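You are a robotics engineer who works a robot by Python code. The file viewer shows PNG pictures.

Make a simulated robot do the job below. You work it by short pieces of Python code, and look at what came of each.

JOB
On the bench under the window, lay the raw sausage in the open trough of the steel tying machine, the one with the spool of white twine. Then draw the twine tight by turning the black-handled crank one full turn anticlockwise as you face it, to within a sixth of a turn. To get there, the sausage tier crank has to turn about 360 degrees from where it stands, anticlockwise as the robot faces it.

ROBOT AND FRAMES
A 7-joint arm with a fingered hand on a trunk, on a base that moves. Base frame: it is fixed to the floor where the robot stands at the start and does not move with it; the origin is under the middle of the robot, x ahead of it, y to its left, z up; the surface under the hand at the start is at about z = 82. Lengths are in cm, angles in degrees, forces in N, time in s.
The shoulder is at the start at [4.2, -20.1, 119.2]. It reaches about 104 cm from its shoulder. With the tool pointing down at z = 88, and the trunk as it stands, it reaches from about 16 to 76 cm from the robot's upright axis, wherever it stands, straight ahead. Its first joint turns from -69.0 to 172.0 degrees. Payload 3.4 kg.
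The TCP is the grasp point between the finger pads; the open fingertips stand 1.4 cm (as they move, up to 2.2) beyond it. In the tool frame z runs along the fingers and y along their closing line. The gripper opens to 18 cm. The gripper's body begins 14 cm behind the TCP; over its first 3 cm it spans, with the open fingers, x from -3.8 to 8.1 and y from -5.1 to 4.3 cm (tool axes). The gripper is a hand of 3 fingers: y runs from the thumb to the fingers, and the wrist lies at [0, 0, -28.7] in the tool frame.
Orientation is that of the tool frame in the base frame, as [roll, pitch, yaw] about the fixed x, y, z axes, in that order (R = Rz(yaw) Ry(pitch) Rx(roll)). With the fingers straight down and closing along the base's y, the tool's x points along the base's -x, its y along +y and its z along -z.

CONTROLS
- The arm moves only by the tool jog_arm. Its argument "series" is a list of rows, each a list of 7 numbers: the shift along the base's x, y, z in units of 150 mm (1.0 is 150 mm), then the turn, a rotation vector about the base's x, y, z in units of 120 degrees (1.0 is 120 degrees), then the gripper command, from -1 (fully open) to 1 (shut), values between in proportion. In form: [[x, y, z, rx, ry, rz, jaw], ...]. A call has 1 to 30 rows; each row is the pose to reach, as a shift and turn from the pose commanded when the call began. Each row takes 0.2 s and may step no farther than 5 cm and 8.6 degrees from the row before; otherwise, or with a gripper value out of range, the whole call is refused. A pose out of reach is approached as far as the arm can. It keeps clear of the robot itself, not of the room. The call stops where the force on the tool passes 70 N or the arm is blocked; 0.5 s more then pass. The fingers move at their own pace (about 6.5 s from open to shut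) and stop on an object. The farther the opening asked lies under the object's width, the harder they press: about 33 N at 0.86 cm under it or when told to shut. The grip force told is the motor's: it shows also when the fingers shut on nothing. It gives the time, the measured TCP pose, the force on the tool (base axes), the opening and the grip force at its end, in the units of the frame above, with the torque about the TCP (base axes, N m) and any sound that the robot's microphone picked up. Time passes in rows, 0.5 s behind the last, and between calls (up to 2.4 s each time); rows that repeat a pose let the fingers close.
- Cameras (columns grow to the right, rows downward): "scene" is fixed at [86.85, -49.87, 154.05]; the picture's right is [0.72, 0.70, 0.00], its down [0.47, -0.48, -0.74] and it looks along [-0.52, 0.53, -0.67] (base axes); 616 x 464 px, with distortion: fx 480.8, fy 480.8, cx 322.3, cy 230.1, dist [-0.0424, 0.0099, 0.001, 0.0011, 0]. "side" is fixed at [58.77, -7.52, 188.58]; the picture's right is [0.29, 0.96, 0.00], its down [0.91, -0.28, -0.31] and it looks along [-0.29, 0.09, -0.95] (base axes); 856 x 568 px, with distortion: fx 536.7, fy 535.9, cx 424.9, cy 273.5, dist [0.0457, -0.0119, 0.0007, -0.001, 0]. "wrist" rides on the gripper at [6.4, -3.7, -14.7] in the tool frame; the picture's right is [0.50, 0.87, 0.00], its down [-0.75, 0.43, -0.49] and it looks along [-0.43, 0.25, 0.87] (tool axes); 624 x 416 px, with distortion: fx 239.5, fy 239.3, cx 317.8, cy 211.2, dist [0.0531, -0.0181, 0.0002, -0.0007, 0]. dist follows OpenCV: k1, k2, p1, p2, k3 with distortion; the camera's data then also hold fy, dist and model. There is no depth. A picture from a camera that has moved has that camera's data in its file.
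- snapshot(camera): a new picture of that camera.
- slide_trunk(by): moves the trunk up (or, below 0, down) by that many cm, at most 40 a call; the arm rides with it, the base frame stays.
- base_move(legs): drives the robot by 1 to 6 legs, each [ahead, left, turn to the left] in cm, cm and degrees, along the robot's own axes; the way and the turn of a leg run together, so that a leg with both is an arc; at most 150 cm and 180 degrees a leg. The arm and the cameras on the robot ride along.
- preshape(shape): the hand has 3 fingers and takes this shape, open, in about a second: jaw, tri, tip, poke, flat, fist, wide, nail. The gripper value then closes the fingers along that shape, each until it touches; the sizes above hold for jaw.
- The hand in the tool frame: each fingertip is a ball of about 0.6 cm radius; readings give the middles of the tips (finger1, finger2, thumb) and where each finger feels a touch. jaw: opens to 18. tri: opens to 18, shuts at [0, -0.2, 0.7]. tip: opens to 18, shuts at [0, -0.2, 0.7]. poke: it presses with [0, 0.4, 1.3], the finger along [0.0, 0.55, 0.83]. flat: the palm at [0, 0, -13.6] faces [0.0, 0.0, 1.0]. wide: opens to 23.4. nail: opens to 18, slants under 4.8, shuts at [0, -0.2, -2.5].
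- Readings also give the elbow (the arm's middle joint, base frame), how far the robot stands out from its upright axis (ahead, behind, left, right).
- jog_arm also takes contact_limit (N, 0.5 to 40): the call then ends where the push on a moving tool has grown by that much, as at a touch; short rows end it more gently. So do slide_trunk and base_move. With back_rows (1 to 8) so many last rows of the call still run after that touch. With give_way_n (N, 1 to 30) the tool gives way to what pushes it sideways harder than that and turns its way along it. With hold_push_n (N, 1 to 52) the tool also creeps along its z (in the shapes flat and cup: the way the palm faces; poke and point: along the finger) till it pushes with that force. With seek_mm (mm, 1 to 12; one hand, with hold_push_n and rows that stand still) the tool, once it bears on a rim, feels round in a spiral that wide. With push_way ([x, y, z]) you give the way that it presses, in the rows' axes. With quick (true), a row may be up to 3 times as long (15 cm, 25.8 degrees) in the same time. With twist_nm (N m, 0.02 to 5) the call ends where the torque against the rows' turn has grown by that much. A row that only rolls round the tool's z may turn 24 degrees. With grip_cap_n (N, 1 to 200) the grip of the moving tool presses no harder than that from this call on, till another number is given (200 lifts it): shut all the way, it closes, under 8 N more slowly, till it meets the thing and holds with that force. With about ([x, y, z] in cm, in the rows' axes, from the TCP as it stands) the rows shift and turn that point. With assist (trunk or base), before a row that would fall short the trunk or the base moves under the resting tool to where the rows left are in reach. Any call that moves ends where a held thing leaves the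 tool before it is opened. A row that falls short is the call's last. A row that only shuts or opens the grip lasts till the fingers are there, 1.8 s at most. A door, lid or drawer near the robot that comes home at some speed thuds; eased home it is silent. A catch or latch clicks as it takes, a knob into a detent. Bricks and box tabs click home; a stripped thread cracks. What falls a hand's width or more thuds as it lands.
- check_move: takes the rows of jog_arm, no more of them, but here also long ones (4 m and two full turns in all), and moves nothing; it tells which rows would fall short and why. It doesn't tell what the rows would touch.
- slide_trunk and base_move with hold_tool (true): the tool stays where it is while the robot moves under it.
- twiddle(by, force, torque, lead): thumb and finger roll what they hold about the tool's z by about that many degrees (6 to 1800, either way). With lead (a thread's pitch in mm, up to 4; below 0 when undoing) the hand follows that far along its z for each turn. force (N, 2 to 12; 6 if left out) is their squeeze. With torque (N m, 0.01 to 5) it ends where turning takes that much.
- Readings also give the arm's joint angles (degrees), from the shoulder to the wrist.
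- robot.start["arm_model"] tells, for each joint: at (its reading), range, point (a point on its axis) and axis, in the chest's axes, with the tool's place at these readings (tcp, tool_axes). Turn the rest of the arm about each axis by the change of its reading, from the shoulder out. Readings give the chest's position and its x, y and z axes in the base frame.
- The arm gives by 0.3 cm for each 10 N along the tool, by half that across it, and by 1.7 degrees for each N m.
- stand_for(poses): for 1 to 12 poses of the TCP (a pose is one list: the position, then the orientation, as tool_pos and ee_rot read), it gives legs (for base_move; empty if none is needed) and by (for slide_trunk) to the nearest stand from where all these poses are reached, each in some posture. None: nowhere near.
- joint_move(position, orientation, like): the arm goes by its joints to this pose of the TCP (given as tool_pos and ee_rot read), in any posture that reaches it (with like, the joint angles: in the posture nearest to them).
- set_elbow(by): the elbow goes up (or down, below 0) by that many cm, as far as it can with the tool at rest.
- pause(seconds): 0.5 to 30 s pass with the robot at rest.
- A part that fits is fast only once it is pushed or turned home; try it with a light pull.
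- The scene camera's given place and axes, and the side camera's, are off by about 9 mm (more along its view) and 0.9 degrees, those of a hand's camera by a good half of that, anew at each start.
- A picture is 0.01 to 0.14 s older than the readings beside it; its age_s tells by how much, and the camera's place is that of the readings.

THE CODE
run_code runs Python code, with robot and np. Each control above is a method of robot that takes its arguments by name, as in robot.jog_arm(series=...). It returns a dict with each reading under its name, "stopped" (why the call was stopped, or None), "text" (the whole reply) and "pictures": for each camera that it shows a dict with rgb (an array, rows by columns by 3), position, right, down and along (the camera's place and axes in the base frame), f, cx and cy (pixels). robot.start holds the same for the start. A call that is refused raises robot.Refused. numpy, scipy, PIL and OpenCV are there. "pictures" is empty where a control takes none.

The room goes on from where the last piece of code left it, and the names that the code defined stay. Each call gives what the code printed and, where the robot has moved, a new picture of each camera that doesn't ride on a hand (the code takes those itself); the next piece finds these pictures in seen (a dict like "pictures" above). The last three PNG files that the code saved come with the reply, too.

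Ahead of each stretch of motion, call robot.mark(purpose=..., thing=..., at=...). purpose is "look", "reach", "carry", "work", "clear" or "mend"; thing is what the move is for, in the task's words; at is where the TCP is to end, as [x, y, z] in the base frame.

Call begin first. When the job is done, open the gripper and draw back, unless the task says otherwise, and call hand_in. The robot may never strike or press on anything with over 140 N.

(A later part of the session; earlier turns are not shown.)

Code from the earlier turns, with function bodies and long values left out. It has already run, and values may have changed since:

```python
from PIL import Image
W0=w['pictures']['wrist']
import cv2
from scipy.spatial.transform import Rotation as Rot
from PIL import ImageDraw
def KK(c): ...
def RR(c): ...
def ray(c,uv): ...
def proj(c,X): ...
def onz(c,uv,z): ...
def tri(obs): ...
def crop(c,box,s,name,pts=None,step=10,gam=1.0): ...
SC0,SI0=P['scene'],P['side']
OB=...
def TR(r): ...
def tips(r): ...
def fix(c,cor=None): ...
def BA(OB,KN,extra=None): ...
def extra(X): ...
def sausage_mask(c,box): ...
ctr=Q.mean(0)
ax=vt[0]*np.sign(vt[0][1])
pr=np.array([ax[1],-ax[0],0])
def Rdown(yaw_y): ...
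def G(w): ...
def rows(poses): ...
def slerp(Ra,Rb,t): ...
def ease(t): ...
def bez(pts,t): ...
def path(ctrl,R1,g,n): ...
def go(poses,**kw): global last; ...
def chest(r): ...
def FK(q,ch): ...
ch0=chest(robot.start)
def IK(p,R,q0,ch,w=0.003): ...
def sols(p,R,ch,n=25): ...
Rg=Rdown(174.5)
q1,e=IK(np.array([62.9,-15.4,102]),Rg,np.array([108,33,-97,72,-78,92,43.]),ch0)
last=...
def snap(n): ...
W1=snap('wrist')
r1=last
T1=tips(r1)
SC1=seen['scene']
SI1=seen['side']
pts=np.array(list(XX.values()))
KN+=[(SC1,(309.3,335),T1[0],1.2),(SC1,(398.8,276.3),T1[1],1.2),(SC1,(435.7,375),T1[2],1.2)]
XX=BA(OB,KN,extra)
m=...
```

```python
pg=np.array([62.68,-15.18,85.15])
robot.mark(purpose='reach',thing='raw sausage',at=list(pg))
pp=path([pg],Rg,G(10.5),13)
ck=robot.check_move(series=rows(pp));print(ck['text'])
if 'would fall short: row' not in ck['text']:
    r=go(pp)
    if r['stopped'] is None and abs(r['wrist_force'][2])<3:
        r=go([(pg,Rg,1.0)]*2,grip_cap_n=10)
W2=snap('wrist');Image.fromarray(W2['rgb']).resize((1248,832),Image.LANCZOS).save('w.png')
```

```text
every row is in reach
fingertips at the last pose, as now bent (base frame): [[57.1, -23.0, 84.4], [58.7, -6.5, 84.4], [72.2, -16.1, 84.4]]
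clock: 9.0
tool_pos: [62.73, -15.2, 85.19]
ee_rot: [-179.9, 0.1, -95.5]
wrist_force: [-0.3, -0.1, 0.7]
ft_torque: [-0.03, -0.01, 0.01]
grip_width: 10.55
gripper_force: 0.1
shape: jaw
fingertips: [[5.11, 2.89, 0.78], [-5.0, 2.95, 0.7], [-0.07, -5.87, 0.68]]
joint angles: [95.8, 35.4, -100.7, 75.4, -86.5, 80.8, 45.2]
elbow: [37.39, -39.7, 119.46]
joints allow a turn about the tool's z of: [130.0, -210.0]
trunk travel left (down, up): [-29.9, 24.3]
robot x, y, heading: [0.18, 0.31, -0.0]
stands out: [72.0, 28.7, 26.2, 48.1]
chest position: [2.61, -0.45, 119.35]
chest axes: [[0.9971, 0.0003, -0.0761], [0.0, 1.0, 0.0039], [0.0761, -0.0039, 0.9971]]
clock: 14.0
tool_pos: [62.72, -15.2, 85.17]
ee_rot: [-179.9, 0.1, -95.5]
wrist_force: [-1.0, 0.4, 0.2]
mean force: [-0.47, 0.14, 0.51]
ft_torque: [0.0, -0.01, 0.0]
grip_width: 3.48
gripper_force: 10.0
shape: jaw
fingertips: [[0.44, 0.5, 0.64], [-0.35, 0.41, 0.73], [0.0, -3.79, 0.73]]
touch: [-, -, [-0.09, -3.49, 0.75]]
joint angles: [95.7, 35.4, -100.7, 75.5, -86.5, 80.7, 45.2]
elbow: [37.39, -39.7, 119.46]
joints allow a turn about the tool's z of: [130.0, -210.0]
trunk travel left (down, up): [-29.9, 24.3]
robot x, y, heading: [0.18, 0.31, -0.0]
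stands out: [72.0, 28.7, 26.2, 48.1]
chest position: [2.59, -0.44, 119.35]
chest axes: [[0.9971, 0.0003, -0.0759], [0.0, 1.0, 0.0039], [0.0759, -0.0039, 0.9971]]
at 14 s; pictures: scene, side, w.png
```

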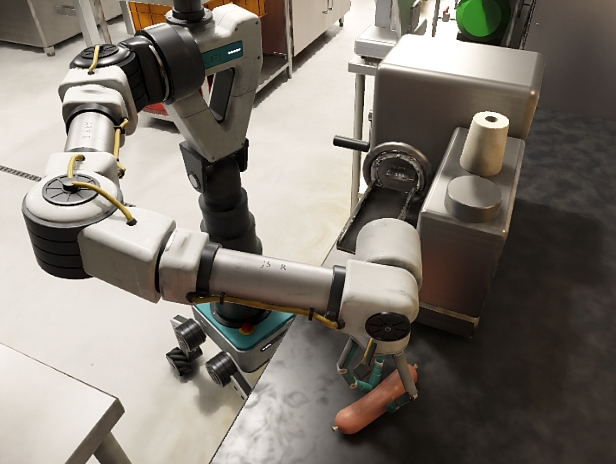

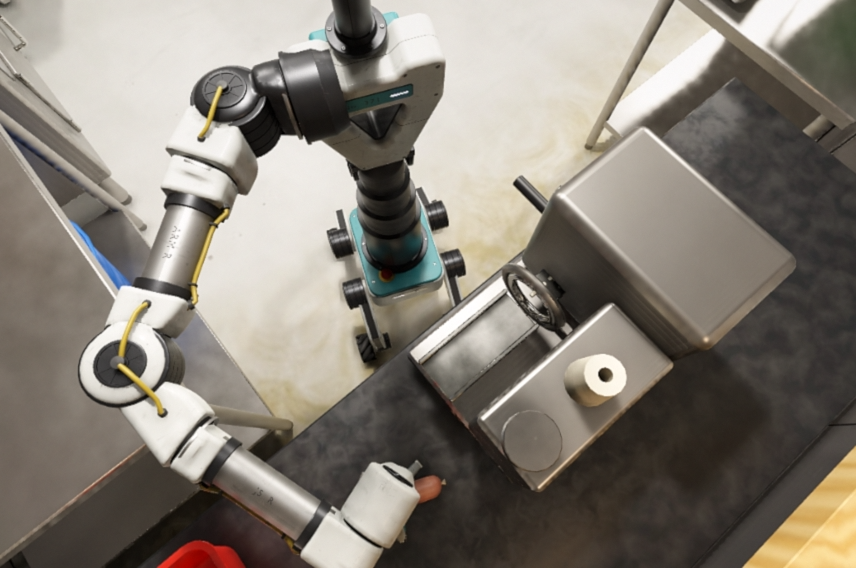

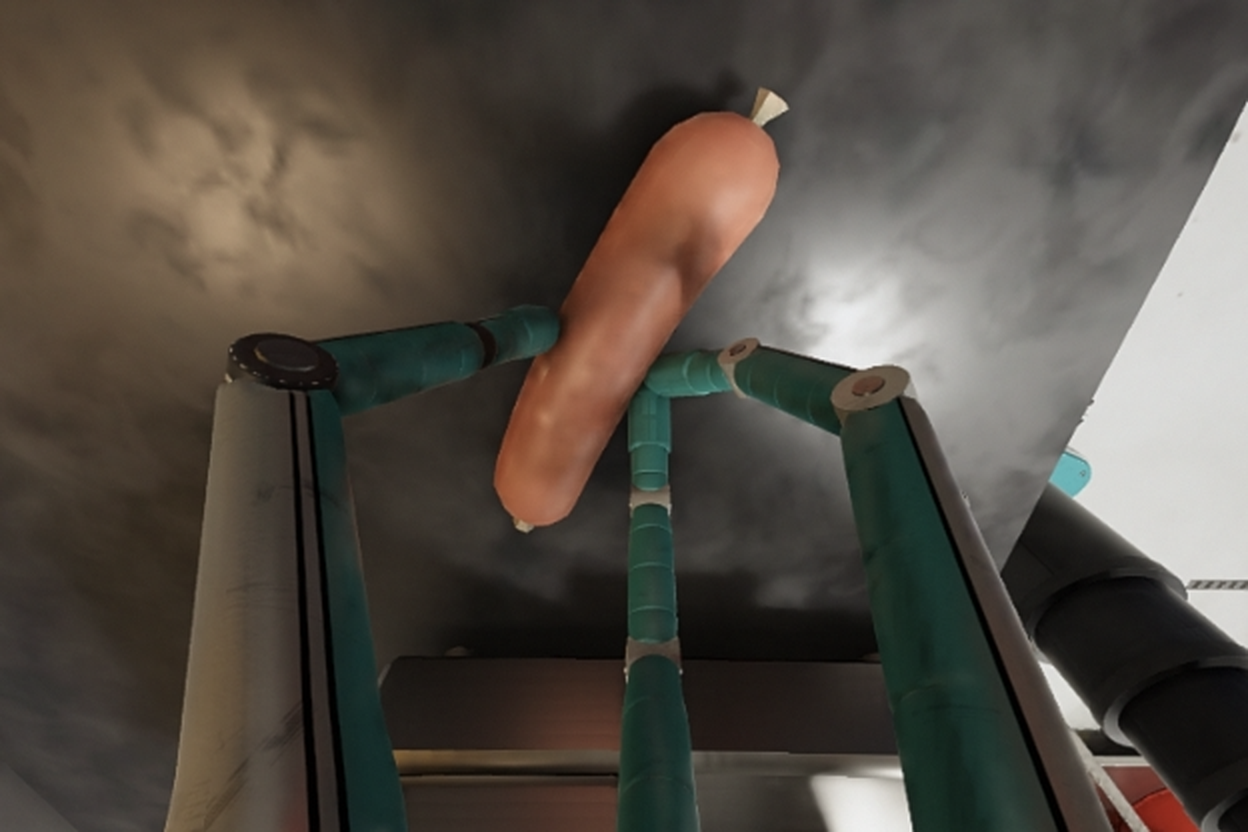

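```python
r2=last;T2=tips(r2)
SC2=seen['scene'];SC2['n']='scene';SI2=seen['side'];SI2['n']='side'
crop(fix(W2),(220,30,410,280),5,'w.png',pts=T2,gam=.7)
crop(fix(SC2),(325,335,435,445),10,'sc.png',pts=T2,gam=.7)
crop(fix(SC2),(325,100,385,160),12,'sc2.png',gam=.7)
```

```text
at 14 s; pictures: w.png, sc.png, sc2.png
```

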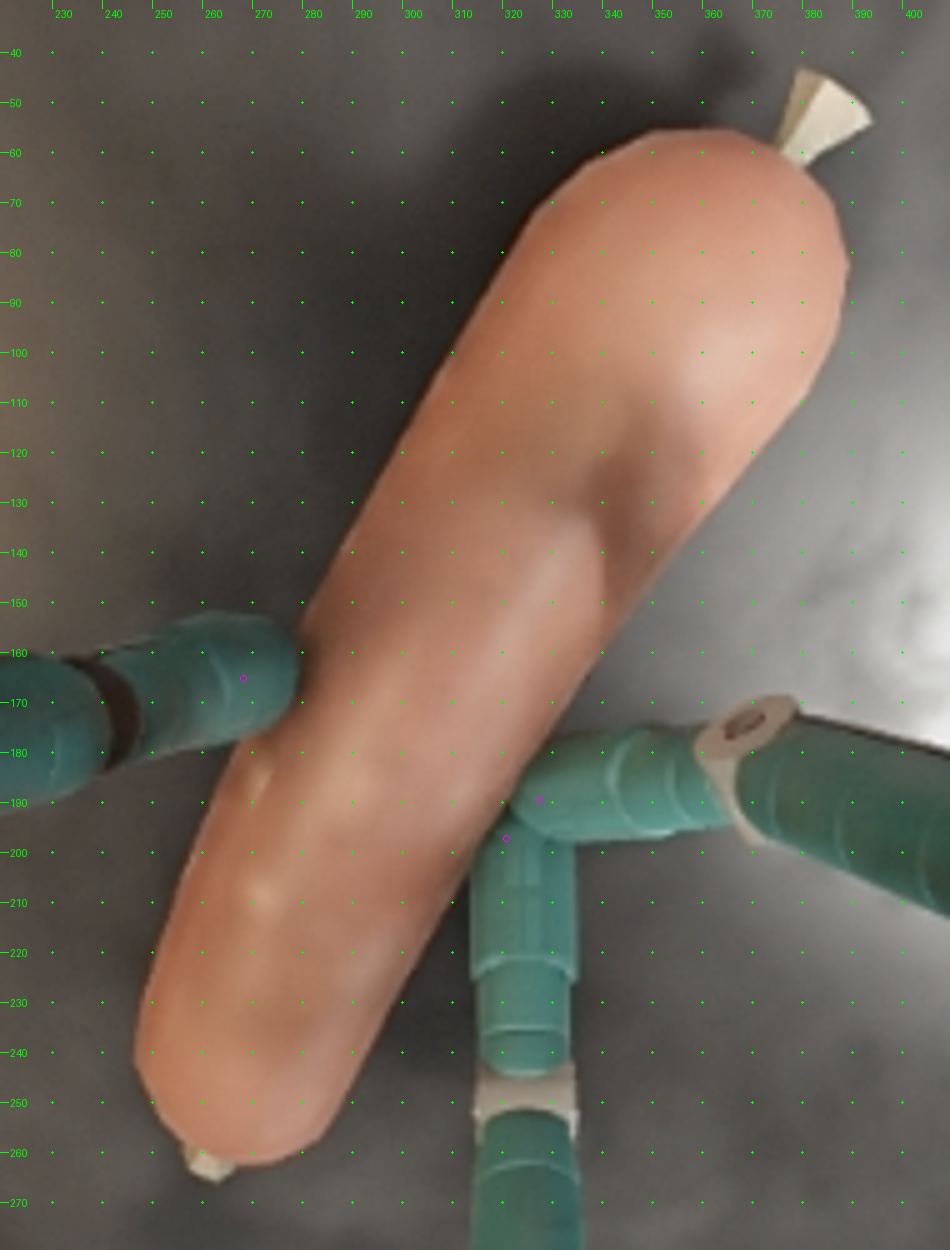

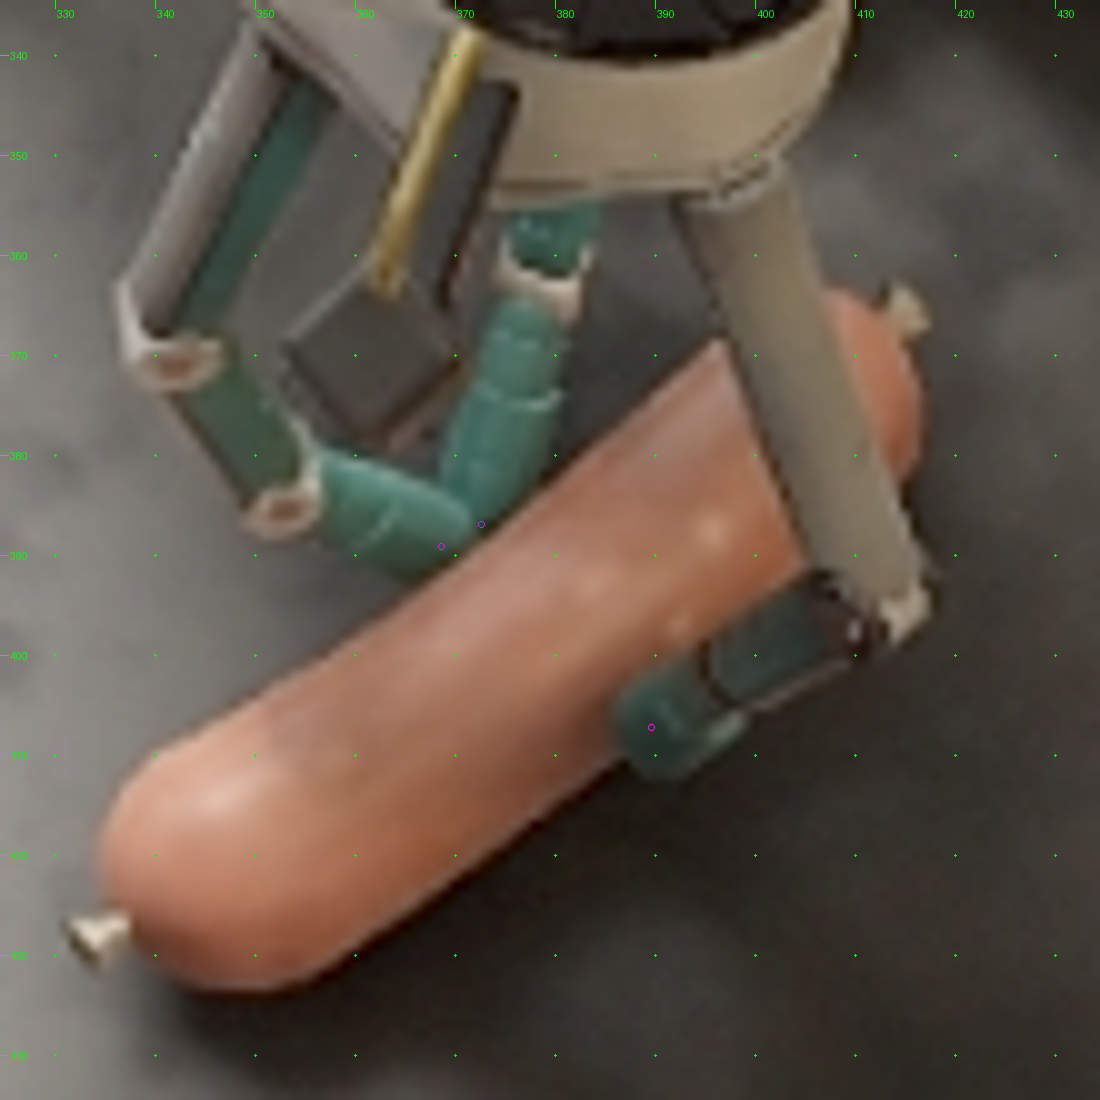

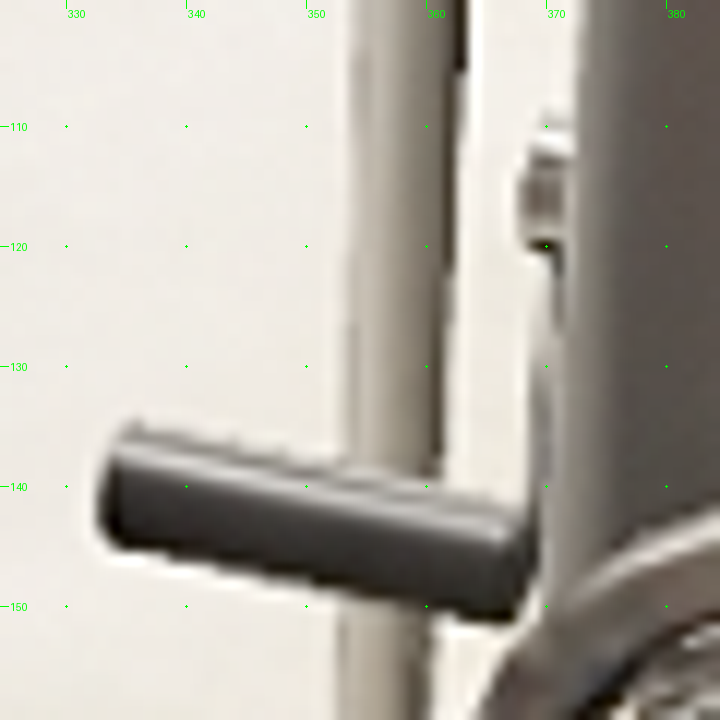

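```python
def intool(r,X): return (np.array(X)-np.array(r['tool_pos']))@TR(r)
A2,eA=tri([(fix(SC2),(334.3,428.5)),(fix(W2),(383,53))]);B2,eB=tri([(fix(SC2),(415,365.5)),(fix(W2),(261.5,262))])
print(A2,eA,B2,eB);print(intool(r2,A2),intool(r2,B2))
# tangent rays at the grip, in the tool's y-z plane
for uv in [(280,152),(266,180),(322,188),(314,202),(331,175)]:
    o,d=ray(fix(W2),uv);o=intool(r2,o);d=d@TR(r2);print('w',uv,o+d*(1.0-o[2])/d[2],d)
for uv in [(371,389),(386,411)]:
    o,d=ray(fix(SC2),uv);o=intool(r2,o);d=d@TR(r2);print('s',uv,o+d*(1.0-o[2])/d[2],d)
```

```text
[ 62.72 -23.92  84.02] [array([-0.1, -0.1]), array([-0.4, -0. ])] [64.28 -6.06 83.06] [array([0. , 0.2]), array([0.1, 0.3])]
[ 8.68 -0.84  1.13] [-9.25 -0.67  2.13]
w (280, 152) [ 1.1  -3.47  1.  ] [-0.3   0.    0.95]
w (266, 180) [-1.16 -3.5   1.  ] [-0.42 -0.    0.91]
w (322, 188) [0.21 0.2  1.  ] [-0.34  0.22  0.91]
w (314, 202) [-1.05  0.24  1.  ] [-0.4   0.21  0.89]
w (331, 175) [1.36 0.26 1.  ] [-0.28  0.22  0.93]
s (371, 389) [-0.02  0.42  1.  ] [-0.38  0.33  0.86]
s (386, 411) [ 0.76 -3.79  1.  ] [-0.38  0.29  0.88]
at 14 s; pictures: none, as the robot has not moved
```

```python
robot.mark(purpose='carry',thing='raw sausage',at=[43.5,4.9,100.0])
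r=go(path([pg+[0,0,2.5]],Rg,1.0,4))
W3=snap('wrist');r3=last
crop(fix(W3),(220,30,410,280),5,'w.png',pts=tips(r3),gam=.7)
```

```text
clock: 15.2
tool_pos: [62.67, -15.28, 87.63]
ee_rot: [-180.0, 0.1, -95.5]
wrist_force: [-0.3, 0.7, -1.0]
ft_torque: [0.02, 0.03, -0.02]
grip_width: 3.46
gripper_force: 10.3
shape: jaw
fingertips: [[0.44, 0.5, 0.64], [-0.35, 0.41, 0.73], [0.0, -3.79, 0.73]]
touch: [-, -, [0.01, -3.42, 0.84]]
joint angles: [97.6, 35.7, -99.8, 76.0, -85.6, 83.0, 45.3]
elbow: [36.94, -40.09, 120.82]
joints allow a turn about the tool's z of: [130.0, -210.0]
trunk travel left (down, up): [-29.9, 24.3]
robot x, y, heading: [0.18, 0.31, -0.0]
stands out: [71.9, 28.7, 26.2, 48.3]
chest position: [2.63, -0.46, 119.35]
chest axes: [[0.9971, 0.0003, -0.0762], [0.0, 1.0, 0.004], [0.0762, -0.004, 0.9971]]
at 15 s; pictures: scene, side, w.png
```

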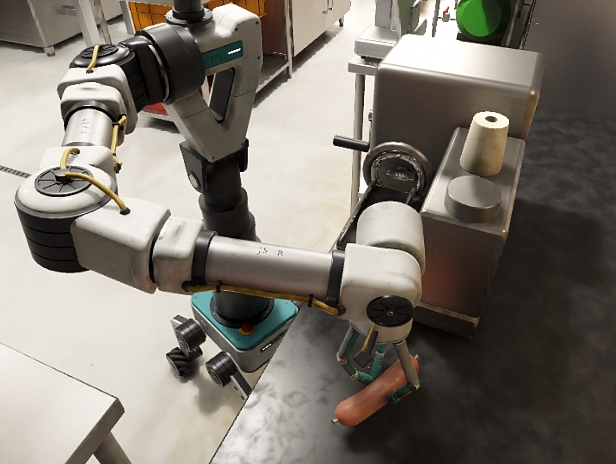

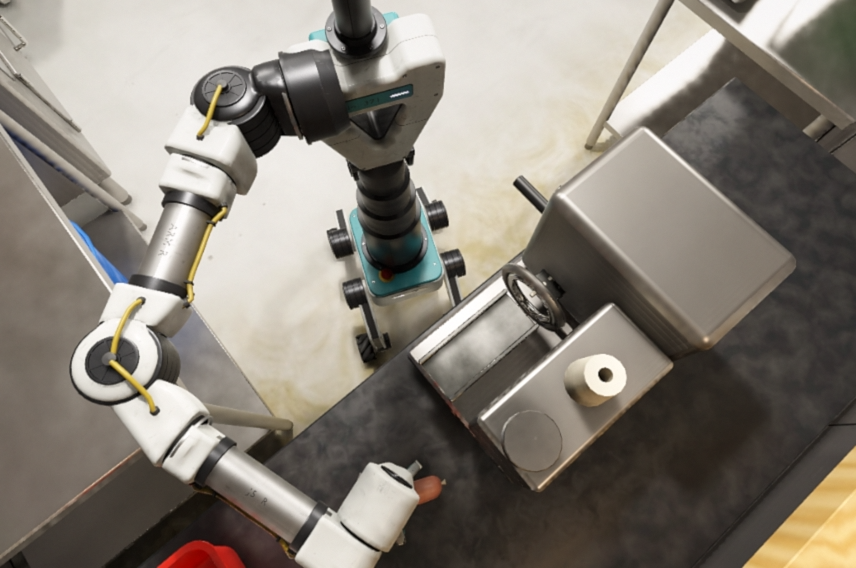

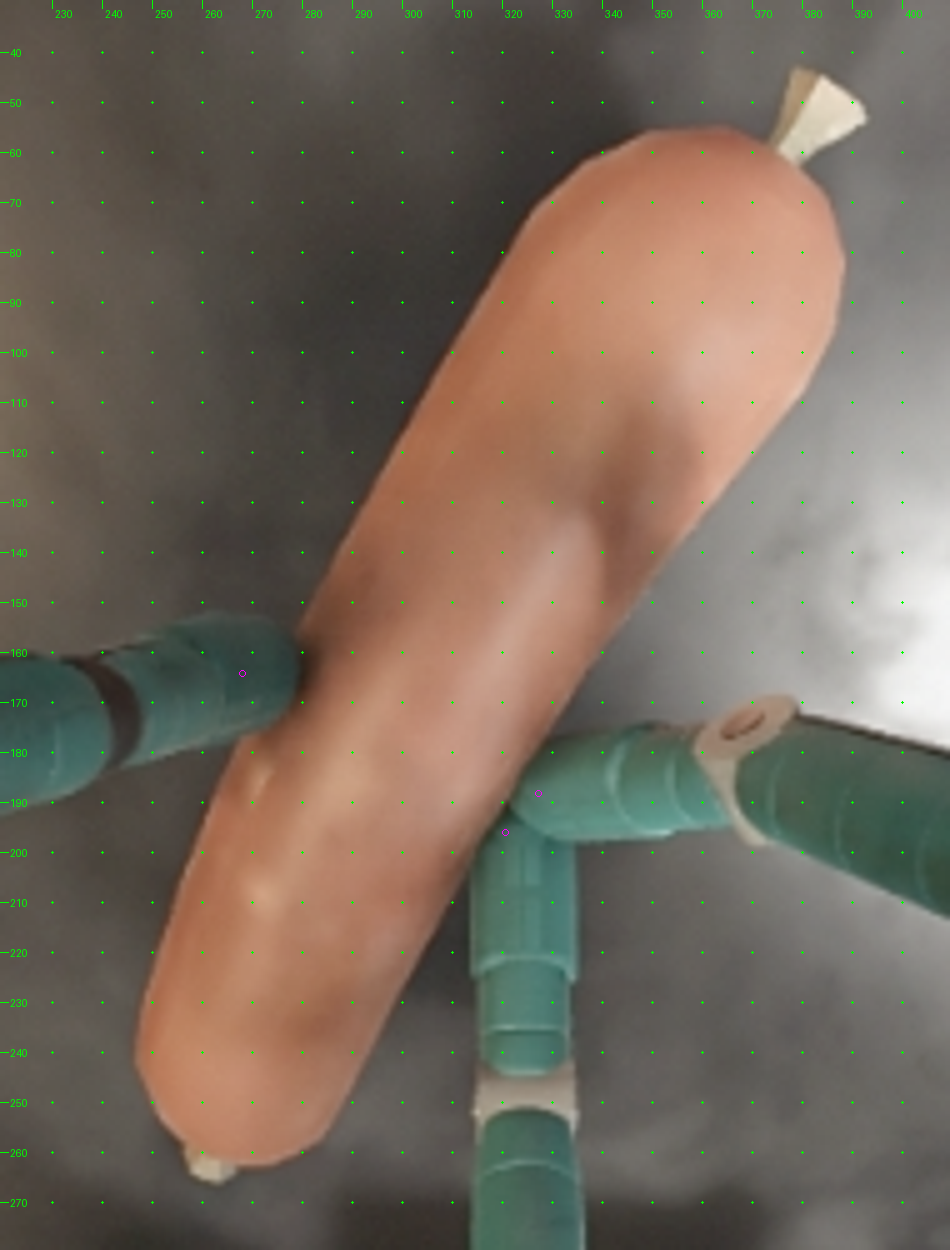

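```python
k,e=tri([(fix(SC2),(409.5,397)),(fix(W2),(142,177))]);print('knuckle shut',intool(r2,k),e)
k,e=tri([(fix(SC1),(430.5,324.5)),(fix(W1),(117.5,173.5))]);print('knuckle open',intool(r1,k),e)
TC=np.mean([XX[k] for k in('trFN','trBN','trFF','trBF')],0)
tv=(XX['trFF']+XX['trBF']-XX['trFN']-XX['trBN']);tv[2]=0;tv/=np.linalg.norm(tv);nv=np.array([tv[1],-tv[0],0]);ez=np.array([0,0,1.])
ang=np.degrees(np.arctan2(nv[1],nv[0]));print(TC,ang)
print('box',(XX['boxFN']-TC)@nv,(XX['boxFN']-TC)@tv, (onz(fix(SC0),(407,296),88.8)-TC)@nv,(onz(fix(SI0),(520,381),108)-TC)@nv)
hc,e=tri([(fix(SC0),(381,66)),(fix(SI0),(560,196))]);print('housing corner',hc,e,(hc-TC)@nv,(hc-TC)@tv)
hb,e=tri([(fix(SC0),(532.5,92.5)),(fix(SI0),(705.5,339.5))]);print('housing back corner',hb,e,np.degrees(np.arctan2(*(hb-hc)[[1,0]])))
hd,e=tri([(fix(SC0),(404,36)),(fix(SI0),(643,129))]);print('housing far corner',hd,e,np.degrees(np.arctan2(*(hd-hc)[[1,0]])))
Rp=Rdown(180+ang)
pl=TC-1.7*nv-0.5*tv;pl[2]=99.9;print(pl)
pa=pl-1.2*tv+ez*3.6
pp=path([[61,-17,108],[51,-14,106],pl-9*tv+ez*6,pa],Rp,1.0,24)
for p,R,g in pp:
    nose=p+R@[-9.6,-.7,3.2];kn=p+R@[0,-9.3,-5]
    print(p,'nose n,t,z',np.array([(nose-TC)@nv,(nose-TC)@tv,nose[2]]),'knuckle',np.array([(kn-TC)@nv,(kn-TC)@tv,kn[2]]))
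print(robot.check_move(series=rows(pp+[(pl,Rp,1)]))['text'])
```

```text
knuckle shut [ 0.43 -7.07 -7.02] [array([-0.6,  1.2]), array([-1.2,  5.2])]
knuckle open [ 0.54 -7.61 -7.64] [array([-0.6,  0.8]), array([-1.7,  3.2])]
[44.73  5.46 98.18] 22.959097400221587
box 9.185367277922543 -9.12842315838969 8.894977034181537 8.845743929955969
housing corner [ 30.72  20.76 117.17] [array([0.1, 0. ]), array([-0.1, -0.1])] -6.939180805453874 19.556158924567114
housing back corner [ 55.88  31.44 116.8 ] [array([-0.6,  0. ]), array([0.6, 0.5])] 23.006295488685904
housing far corner [ 24.01  36.43 117.23] [array([0.7, 0.1]), array([-0.9, -0.5])] 113.16492308298064
[43.36  4.33 99.9 ]
[ 62.64 -15.22  88.06] nose n,t,z [ 13.6  -17.9   84.86] knuckle [ 16.62 -30.43  93.06]
[ 62.53 -15.31  89.2 ] nose n,t,z [ 13.4  -17.91  86.  ] knuckle [ 16.5  -30.42  94.2 ]
[ 62.3  -15.44  90.91] nose n,t,z [ 13.04 -17.88  87.71] knuckle [ 16.3  -30.35  95.91]
[ 61.93 -15.56  92.98] nose n,t,z [ 12.53 -17.76  89.78] knuckle [ 15.97 -30.18  97.98]
[ 61.38 -15.62  95.22] nose n,t,z [ 11.83 -17.52  92.02] knuckle [ 15.51 -29.87 100.22]
[ 60.62 -15.58  97.45] nose n,t,z [ 10.96 -17.08  94.25] knuckle [ 14.91 -29.35 102.45]
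[ 59.65 -15.4   99.51] nose n,t,z [  9.93 -16.43  96.31] knuckle [ 14.18 -28.59 104.51]
[ 58.49 -15.02 101.3 ] nose n,t,z [  8.78 -15.52  98.1 ] knuckle [ 13.35 -27.57 106.3 ]
[ 57.16 -14.43 102.77] nose n,t,z [  7.55 -14.34  99.57] knuckle [ 12.46 -26.25 107.77]
[ 55.73 -13.6  103.89] nose n,t,z [  6.29 -12.9  100.69] knuckle [ 11.55 -24.67 108.89]
[ 54.24 -12.53 104.68] nose n,t,z [  5.06 -11.23 101.48] knuckle [ 10.68 -22.83 109.68]
[ 52.75 -11.24 105.17] nose n,t,z [  3.91  -9.36 101.97] knuckle [  9.89 -20.78 110.17]
[ 51.31  -9.76 105.42] nose n,t,z [  2.88  -7.35 102.22] knuckle [  9.2  -18.58 110.42]
[ 49.97  -8.14 105.48] nose n,t,z [  1.99  -5.26 102.28] knuckle [  8.65 -16.29 110.48]
[ 48.75  -6.45 105.4 ] nose n,t,z [  1.25  -3.16 102.2 ] knuckle [  8.24 -13.98 110.4 ]
[ 47.67  -4.74 105.23] nose n,t,z [  0.66  -1.1  102.03] knuckle [  7.95 -11.73 110.23]
[ 46.74  -3.08 104.99] nose n,t,z [  0.19   0.83 101.79] knuckle [  7.77  -9.59 109.99]
[ 45.95  -1.54 104.71] nose n,t,z [ -0.16   2.6  101.51] knuckle [  7.67  -7.64 109.71]
[ 45.3   -0.16 104.42] nose n,t,z [ -0.43   4.16 101.22] knuckle [  7.62  -5.91 109.42]
[ 44.78   1.02 104.14] nose n,t,z [ -0.64   5.47 100.94] knuckle [  7.6   -4.44 109.14]
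[ 44.37   1.96 103.89] nose n,t,z [ -0.79   6.51 100.69] knuckle [  7.6   -3.27 108.89]
[ 44.07   2.66 103.68] nose n,t,z [ -0.91   7.27 100.48] knuckle [  7.6   -2.41 108.68]
[ 43.89   3.08 103.55] nose n,t,z [ -0.98   7.74 100.35] knuckle [  7.6   -1.88 108.55]
[ 43.83   3.23 103.5 ] nose n,t,z [ -1.    7.9 100.3] knuckle [  7.6  -1.7 108.5]
every row is in reach
fingertips at the last pose, as now bent (base frame): [[43.1, 3.8, 99.2], [42.8, 4.5, 99.2], [47.0, 5.9, 99.2]]
at 15 s; pictures: scene, side
```

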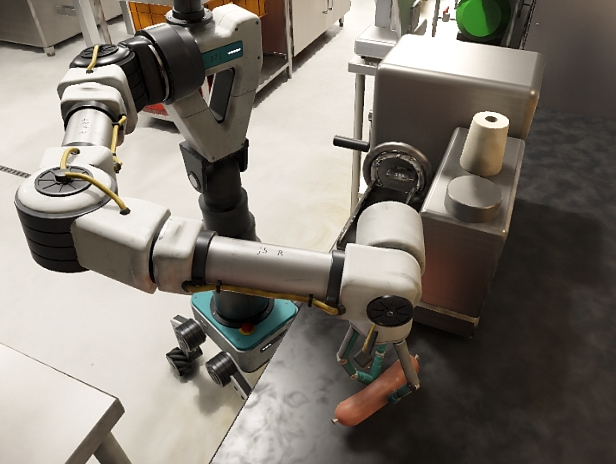

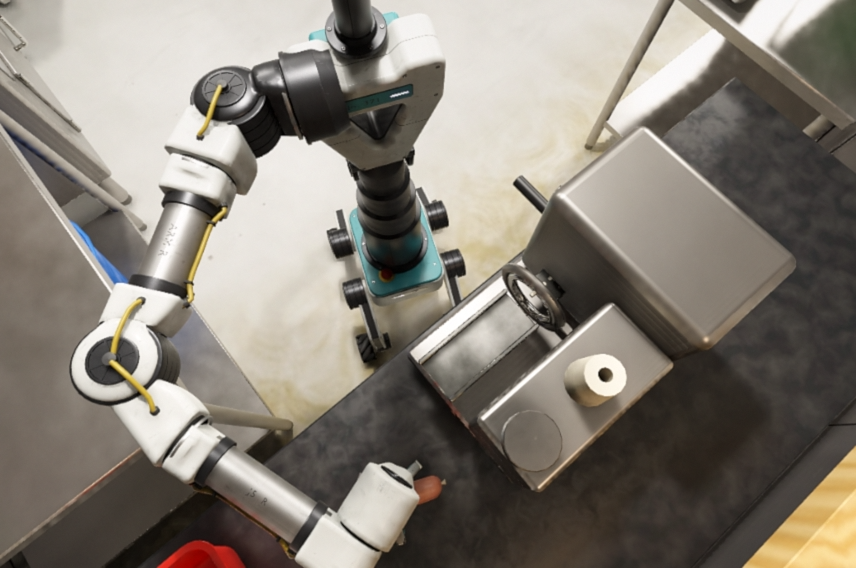

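```python
pl=TC-1.5*nv-0.5*tv;pl[2]=99.9;pa=pl-0.9*tv+ez*3.0
robot.mark(purpose='carry',thing='raw sausage',at=list(pl))
pp=path([[61,-17,108],[49.5,-15,106],pl-9*tv+ez*6,pa],Rp,1.0,26)
r=go(pp);r4=r
W4=snap('wrist');Image.fromarray(W4['rgb']).resize((1248,832),Image.LANCZOS).save('w.png')
```

```text
clock: 20.7
tool_pos: [44.08, 3.37, 102.92]
ee_rot: [179.9, 0.0, -67.1]
wrist_force: [-0.5, 0.4, -1.9]
ft_torque: [-0.01, 0.02, -0.01]
grip_width: 3.46
gripper_force: 9.8
shape: jaw
fingertips: [[0.44, 0.5, 0.64], [-0.35, 0.41, 0.73], [0.0, -3.79, 0.73]]
touch: [-, -, [0.06, -3.55, 0.79]]
joint angles: [110.6, 22.1, -91.1, 99.8, -74.2, 92.6, 55.0]
elbow: [39.4, -31.81, 129.59]
joints allow a turn about the tool's z of: [120.0, -230.0]
trunk travel left (down, up): [-29.9, 24.3]
robot x, y, heading: [0.18, 0.31, -0.0]
stands out: [54.9, 28.6, 26.2, 38.1]
chest position: [2.64, -0.45, 119.19]
chest axes: [[0.997, 0.0002, -0.0769], [0.0, 1.0, 0.0027], [0.0769, -0.0027, 0.997]]
at 21 s; pictures: scene, side, w.png
```

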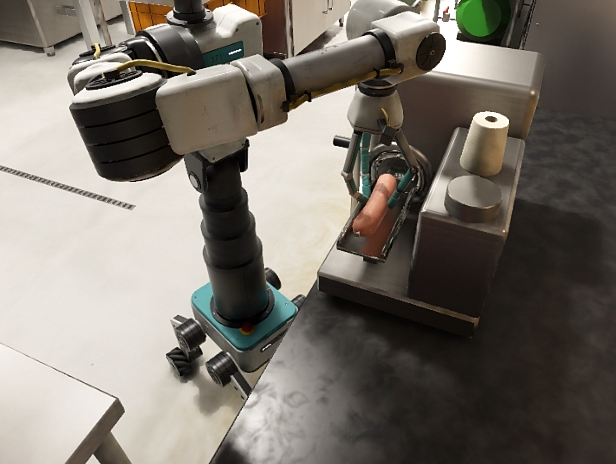

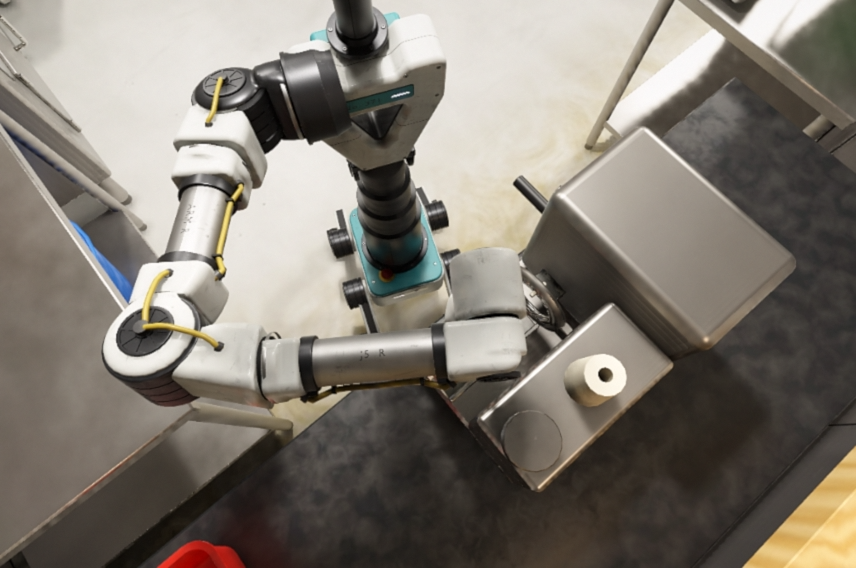

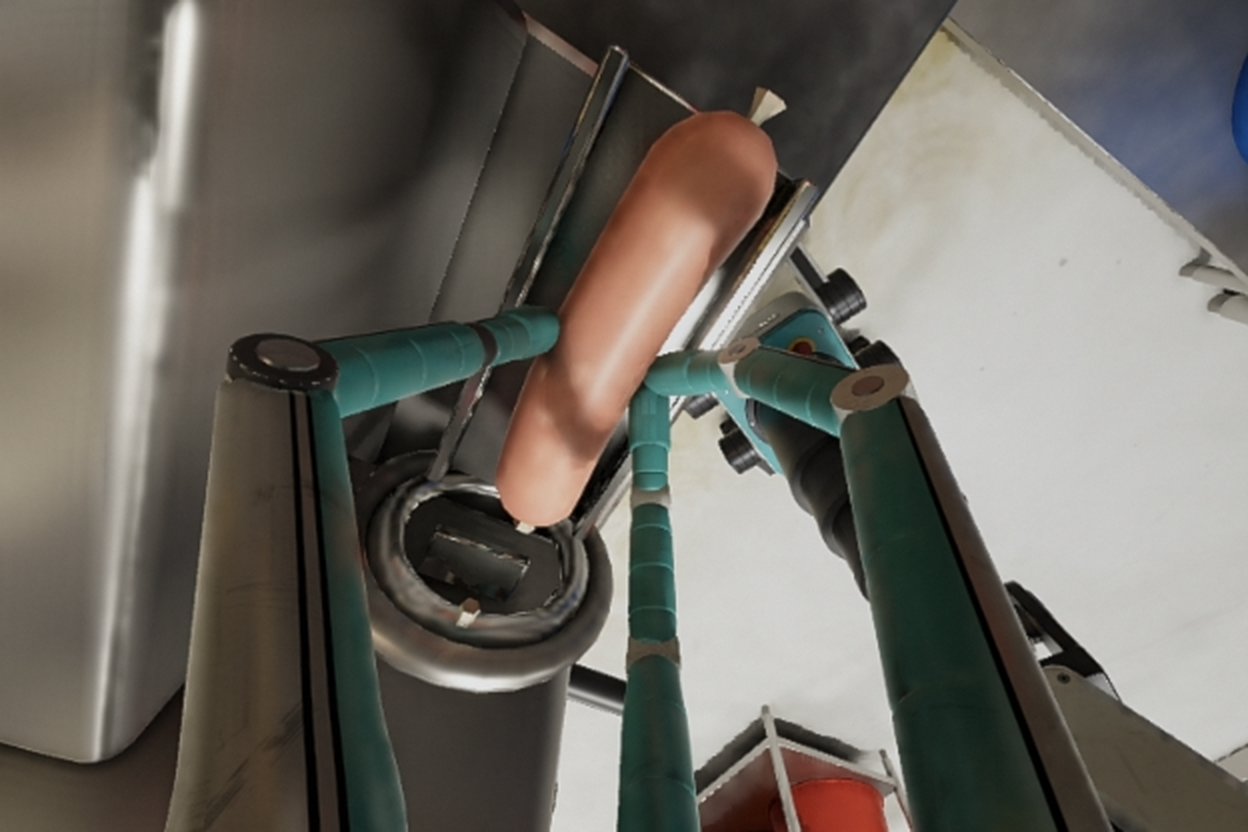

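```python
print(2*proj(fix(W4),[XX[k] for k in('trFN','trBN','trFF','trBF','pin')]))
pp=[(pl-0.45*tv+ez*2.1,Rp,1.),(pl-0.1*tv+ez*1.3,Rp,1.)]+[(pl+ez*z,Rp,1.) for z in (0.85,0.55,0.3,0.1,-0.1,-0.3,-0.5,-0.7)]
r=go(pp,contact_limit=2.5);r5=r
W5=snap('wrist');Image.fromarray(W5['rgb']).resize((1248,832),Image.LANCZOS).save('w.png')
```

```text
[[807.28 183.15]
 [611.09  46.06]
 [575.33 536.6 ]
 [425.76 479.42]
 [462.78 610.47]]
clock: 23.2
tool_pos: [43.62, 4.37, 100.02]
ee_rot: [179.9, 0.1, -67.1]
wrist_force: [0.2, 0.0, -0.8]
ft_torque: [-0.01, 0.02, -0.02]
grip_width: 3.43
gripper_force: 9.9
shape: jaw
fingertips: [[0.44, 0.5, 0.64], [-0.38, 0.48, 0.68], [0.0, -3.79, 0.73]]
touch: [-, -, [0.01, -3.47, 0.81]]
joint angles: [108.5, 21.1, -92.4, 100.9, -76.5, 90.3, 56.6]
elbow: [39.99, -30.88, 128.08]
joints allow a turn about the tool's z of: [120.0, -230.0]
trunk travel left (down, up): [-29.9, 24.4]
robot x, y, heading: [0.18, 0.31, -0.0]
stands out: [54.4, 28.6, 26.2, 37.4]
chest position: [2.63, -0.44, 119.18]
chest axes: [[0.997, 0.0002, -0.0769], [0.0, 1.0, 0.0026], [0.0769, -0.0026, 0.997]]
stopped in row 8: the force on the tool changed by as much as was asked; the commanded pose now lies on the row's line, as far along as the tool got
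at 23 s; pictures: scene, side, w.png
```

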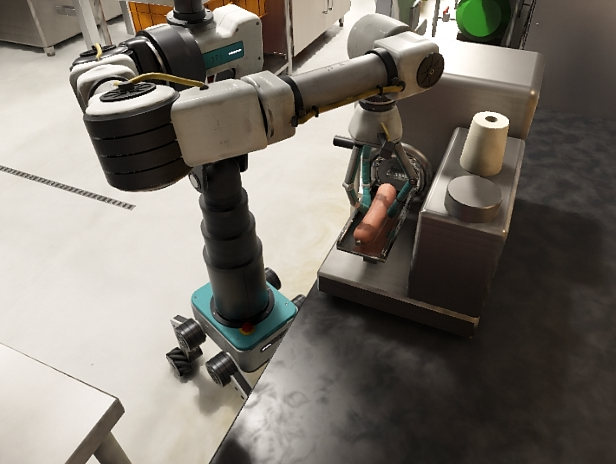

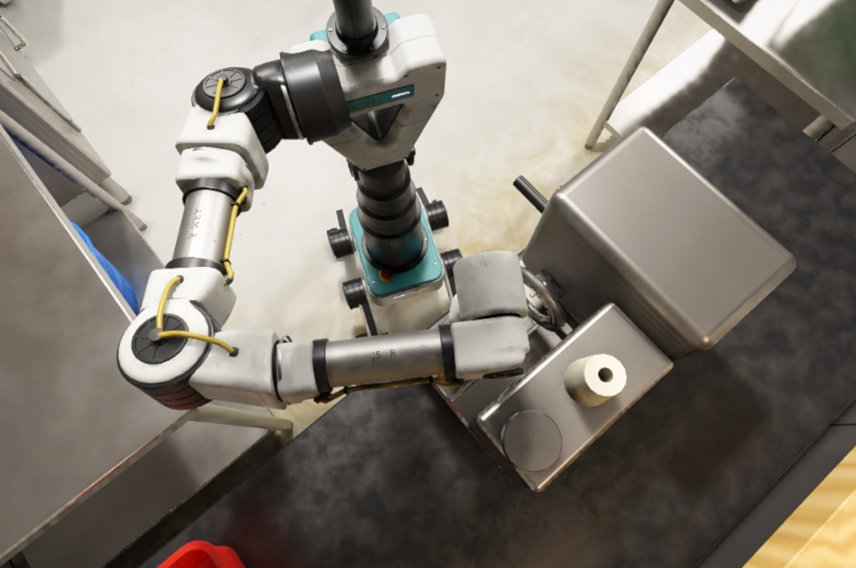

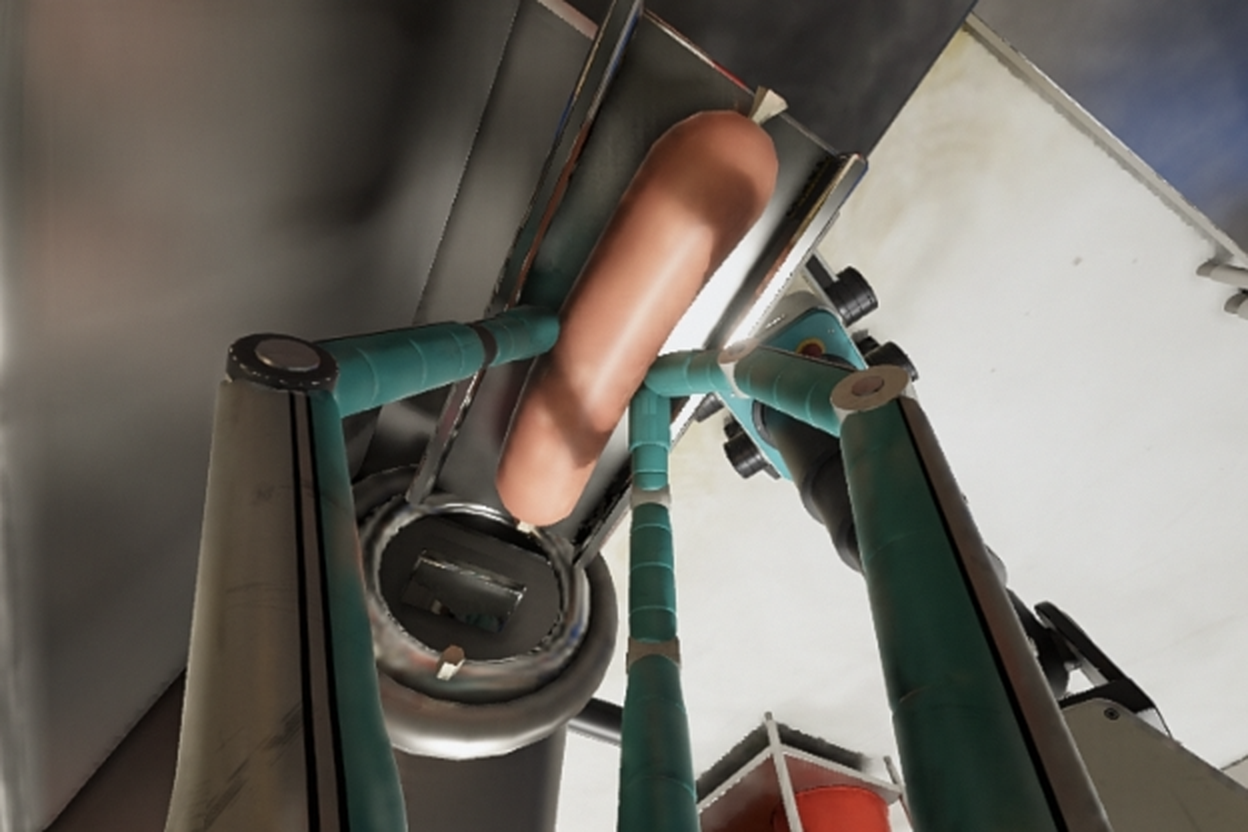

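```python
def topdown(c,name,z=0,xr=(-220,60),yr=(-130,150),s=3):
    xs=np.arange(xr[1],xr[0],-1/s);ys=np.arange(yr[1],yr[0],-1/s)
    Xg,Yg=np.meshgrid(xs,ys,indexing='ij');Pw=np.stack([Xg.ravel(),Yg.ravel(),np.full(Xg.size,z)],1)
    Y=(Pw-c['position'])@RR(c).T;xn=Y[:,0]/Y[:,2];yn=Y[:,1]/Y[:,2];r2_=xn**2+yn**2;k=1+c['dist'][0]*r2_+c['dist'][1]*r2_**2
    u=c['f']*xn*k+c['cx'];v=c['fy']*yn*k+c['cy'];bad=(Y[:,2]<1)|(r2_>2.8);u[bad]=-9
    im=Image.fromarray(cv2.remap(c['rgb'],u.reshape(Xg.shape).astype('f4'),v.reshape(Xg.shape).astype('f4'),cv2.INTER_LINEAR));d=ImageDraw.Draw(im)
    for x in range(-200,60,50):
        for y in range(-100,150,50):
            U=(yr[1]-y)*s;V=(xr[1]-x)*s;d.ellipse([U-2,V-2,U+2,V+2],fill=(255,0,255));d.text((U+3,V),f'{x},{y}',fill=(255,0,255))
    im.save(name)
topdown(fix(SC0),'a.png');topdown(fix(W5),'b.png');topdown(fix(W1),'c.png')
def M(n,t,z): 
    p=TC+n*nv+t*tv;p[2]=z;return p
def toM(p): return np.array([(p-TC)@nv,(p-TC)@tv,p[2]])
OB['hEnd'].append((SC2,(334.5,140)))
print(toM(tri([(fix(c),uv) for c,uv in OB['hEnd']])[0]),toM(XX['hRoot']))
def onplane(c,uv,nrm,val):
    o,d=ray(c,uv);return o+d*(val-(o-TC)@nrm)/(d@nrm)
print('hub',toM(onplane(fix(SC2),(369,115),tv,28.1)),toM(onplane(fix(SI0),(559,187),tv,28.1)))
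def Rh(roll):
    # fingers along nv; roll 0: tool x up
    R=np.array([ez,np.cross(nv,ez),nv]).T
    return R@Rot.from_euler('z',roll,degrees=True).as_matrix()
def chest_at(x,y,h,dz=0):
    Rz=Rot.from_euler('z',h,degrees=True).as_matrix();return Rz@(ch0[0]-[.18,.31,0])+[x,y,dz],Rz@ch0[1]
for st in [(-45,0,23),(-55,0,23),(-55,-5,23),(-60,0,23),(-55,0,0)]:
    ch=chest_at(*st);print(st,toM(np.array([st[0],st[1],0.])))
    q=np.array([50,25,-40,100,-70,50,55.])
    for a in range(0,360,90):
        p=M(-16.5,28.1-8*np.sin(np.radians(a)),101.7-8*np.cos(np.radians(a)))
        q,e=IK(p,Rh(30),q,ch);print('  ',a,q.round(0),round(e,2),FK(q,ch)[2][3])
```

```text
[-19.54  28.03  93.6 ] [-11.03  28.1   93.74]
hub [-11.29  28.1  101.83] [-11.15  28.1  102.88]
(-45, 0, 23) [-84.75  29.98   0.  ]
   0 [ 111.   -8. -147.  108. -164.   97.   92.] 0.15 [ -1.94   3.56 127.91]
   90 [ 125.    3. -147.  121. -164.   93.   90.] 1.36 [ -1.3   -4.13 136.43]
   180 [ 133.    1. -138.  119. -156.   88.   84.] 0.0 [ -4.92  -3.24 141.37]
   270 [ 120.  -11. -136.  106. -155.   93.   83.] 0.0 [ -4.94   4.87 133.32]
(-55, 0, 23) [-93.96  33.88   0.  ]
   0 [  15.  -23.    9.   96. -164.   16.  -99.] 0.01 [-40.03  -0.13  84.78]
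   90 [  20.  -20.   15.  106. -163.   33.  -98.] 0.0 [-36.05  -0.68  85.12]
   180 [  24.  -23.   11.  107. -164.   35.  -98.] 3.72 [-34.97   2.04  86.84]
   270 [  18.  -23.    3.   96. -164.   18.  -98.] 4.28 [-38.46   1.01  85.56]
(-55, -5, 23) [-95.91  29.28   0.  ]
   0 [  18.  -23.    6.   88. -164.   11.  -99.] 1.22 [-38.45  -4.19  85.45]
   90 [  22.  -23.   14.  101. -164.   28. -100.] 0.77 [-36.03  -3.56  86.23]
   180 [  26.  -23.    8.  101. -164.   29.  -98.] 4.99 [-34.04  -2.4   87.43]
   270 [  22.  -23.    0.   88. -164.   12.  -98.] 5.49 [-36.51  -3.04  86.43]
(-60, 0, 23) [-98.57  35.83   0.  ]
   0 [  22.  -18.   10.   88. -164.   15.  -96.] 0.01 [-39.8   -0.96  85.27]
   90 [  27.  -15.   16.   97. -162.   31.  -95.] 0.0 [-36.    -2.32  85.82]
   180 [  31.  -23.   15.   99. -164.   34. -100.] 2.87 [-36.42   3.3   88.78]
   270 [  25.  -23.    7.   89. -164.   17.  -99.] 3.36 [-39.56   2.42  87.17]
(-55, 0, 0) [-93.96  33.88   0.  ]
   0 [  20.  -23.  -15.   78. -164.   11.  -93.] 0.97 [-38.46  -4.62  86.31]
   90 [  24.  -23.   -8.   89. -164.   26.  -93.] 0.28 [-35.92  -4.99  87.21]
   180 [  29.  -23.  -14.   91. -164.   30.  -88.] 4.39 [-33.46  -4.68  88.64]
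   270 [  24.  -23.  -21.   81. -164.   14.  -88.] 5.34 [-36.46  -4.32  87.29]
at 23 s; pictures: a.png, b.png, c.png
```

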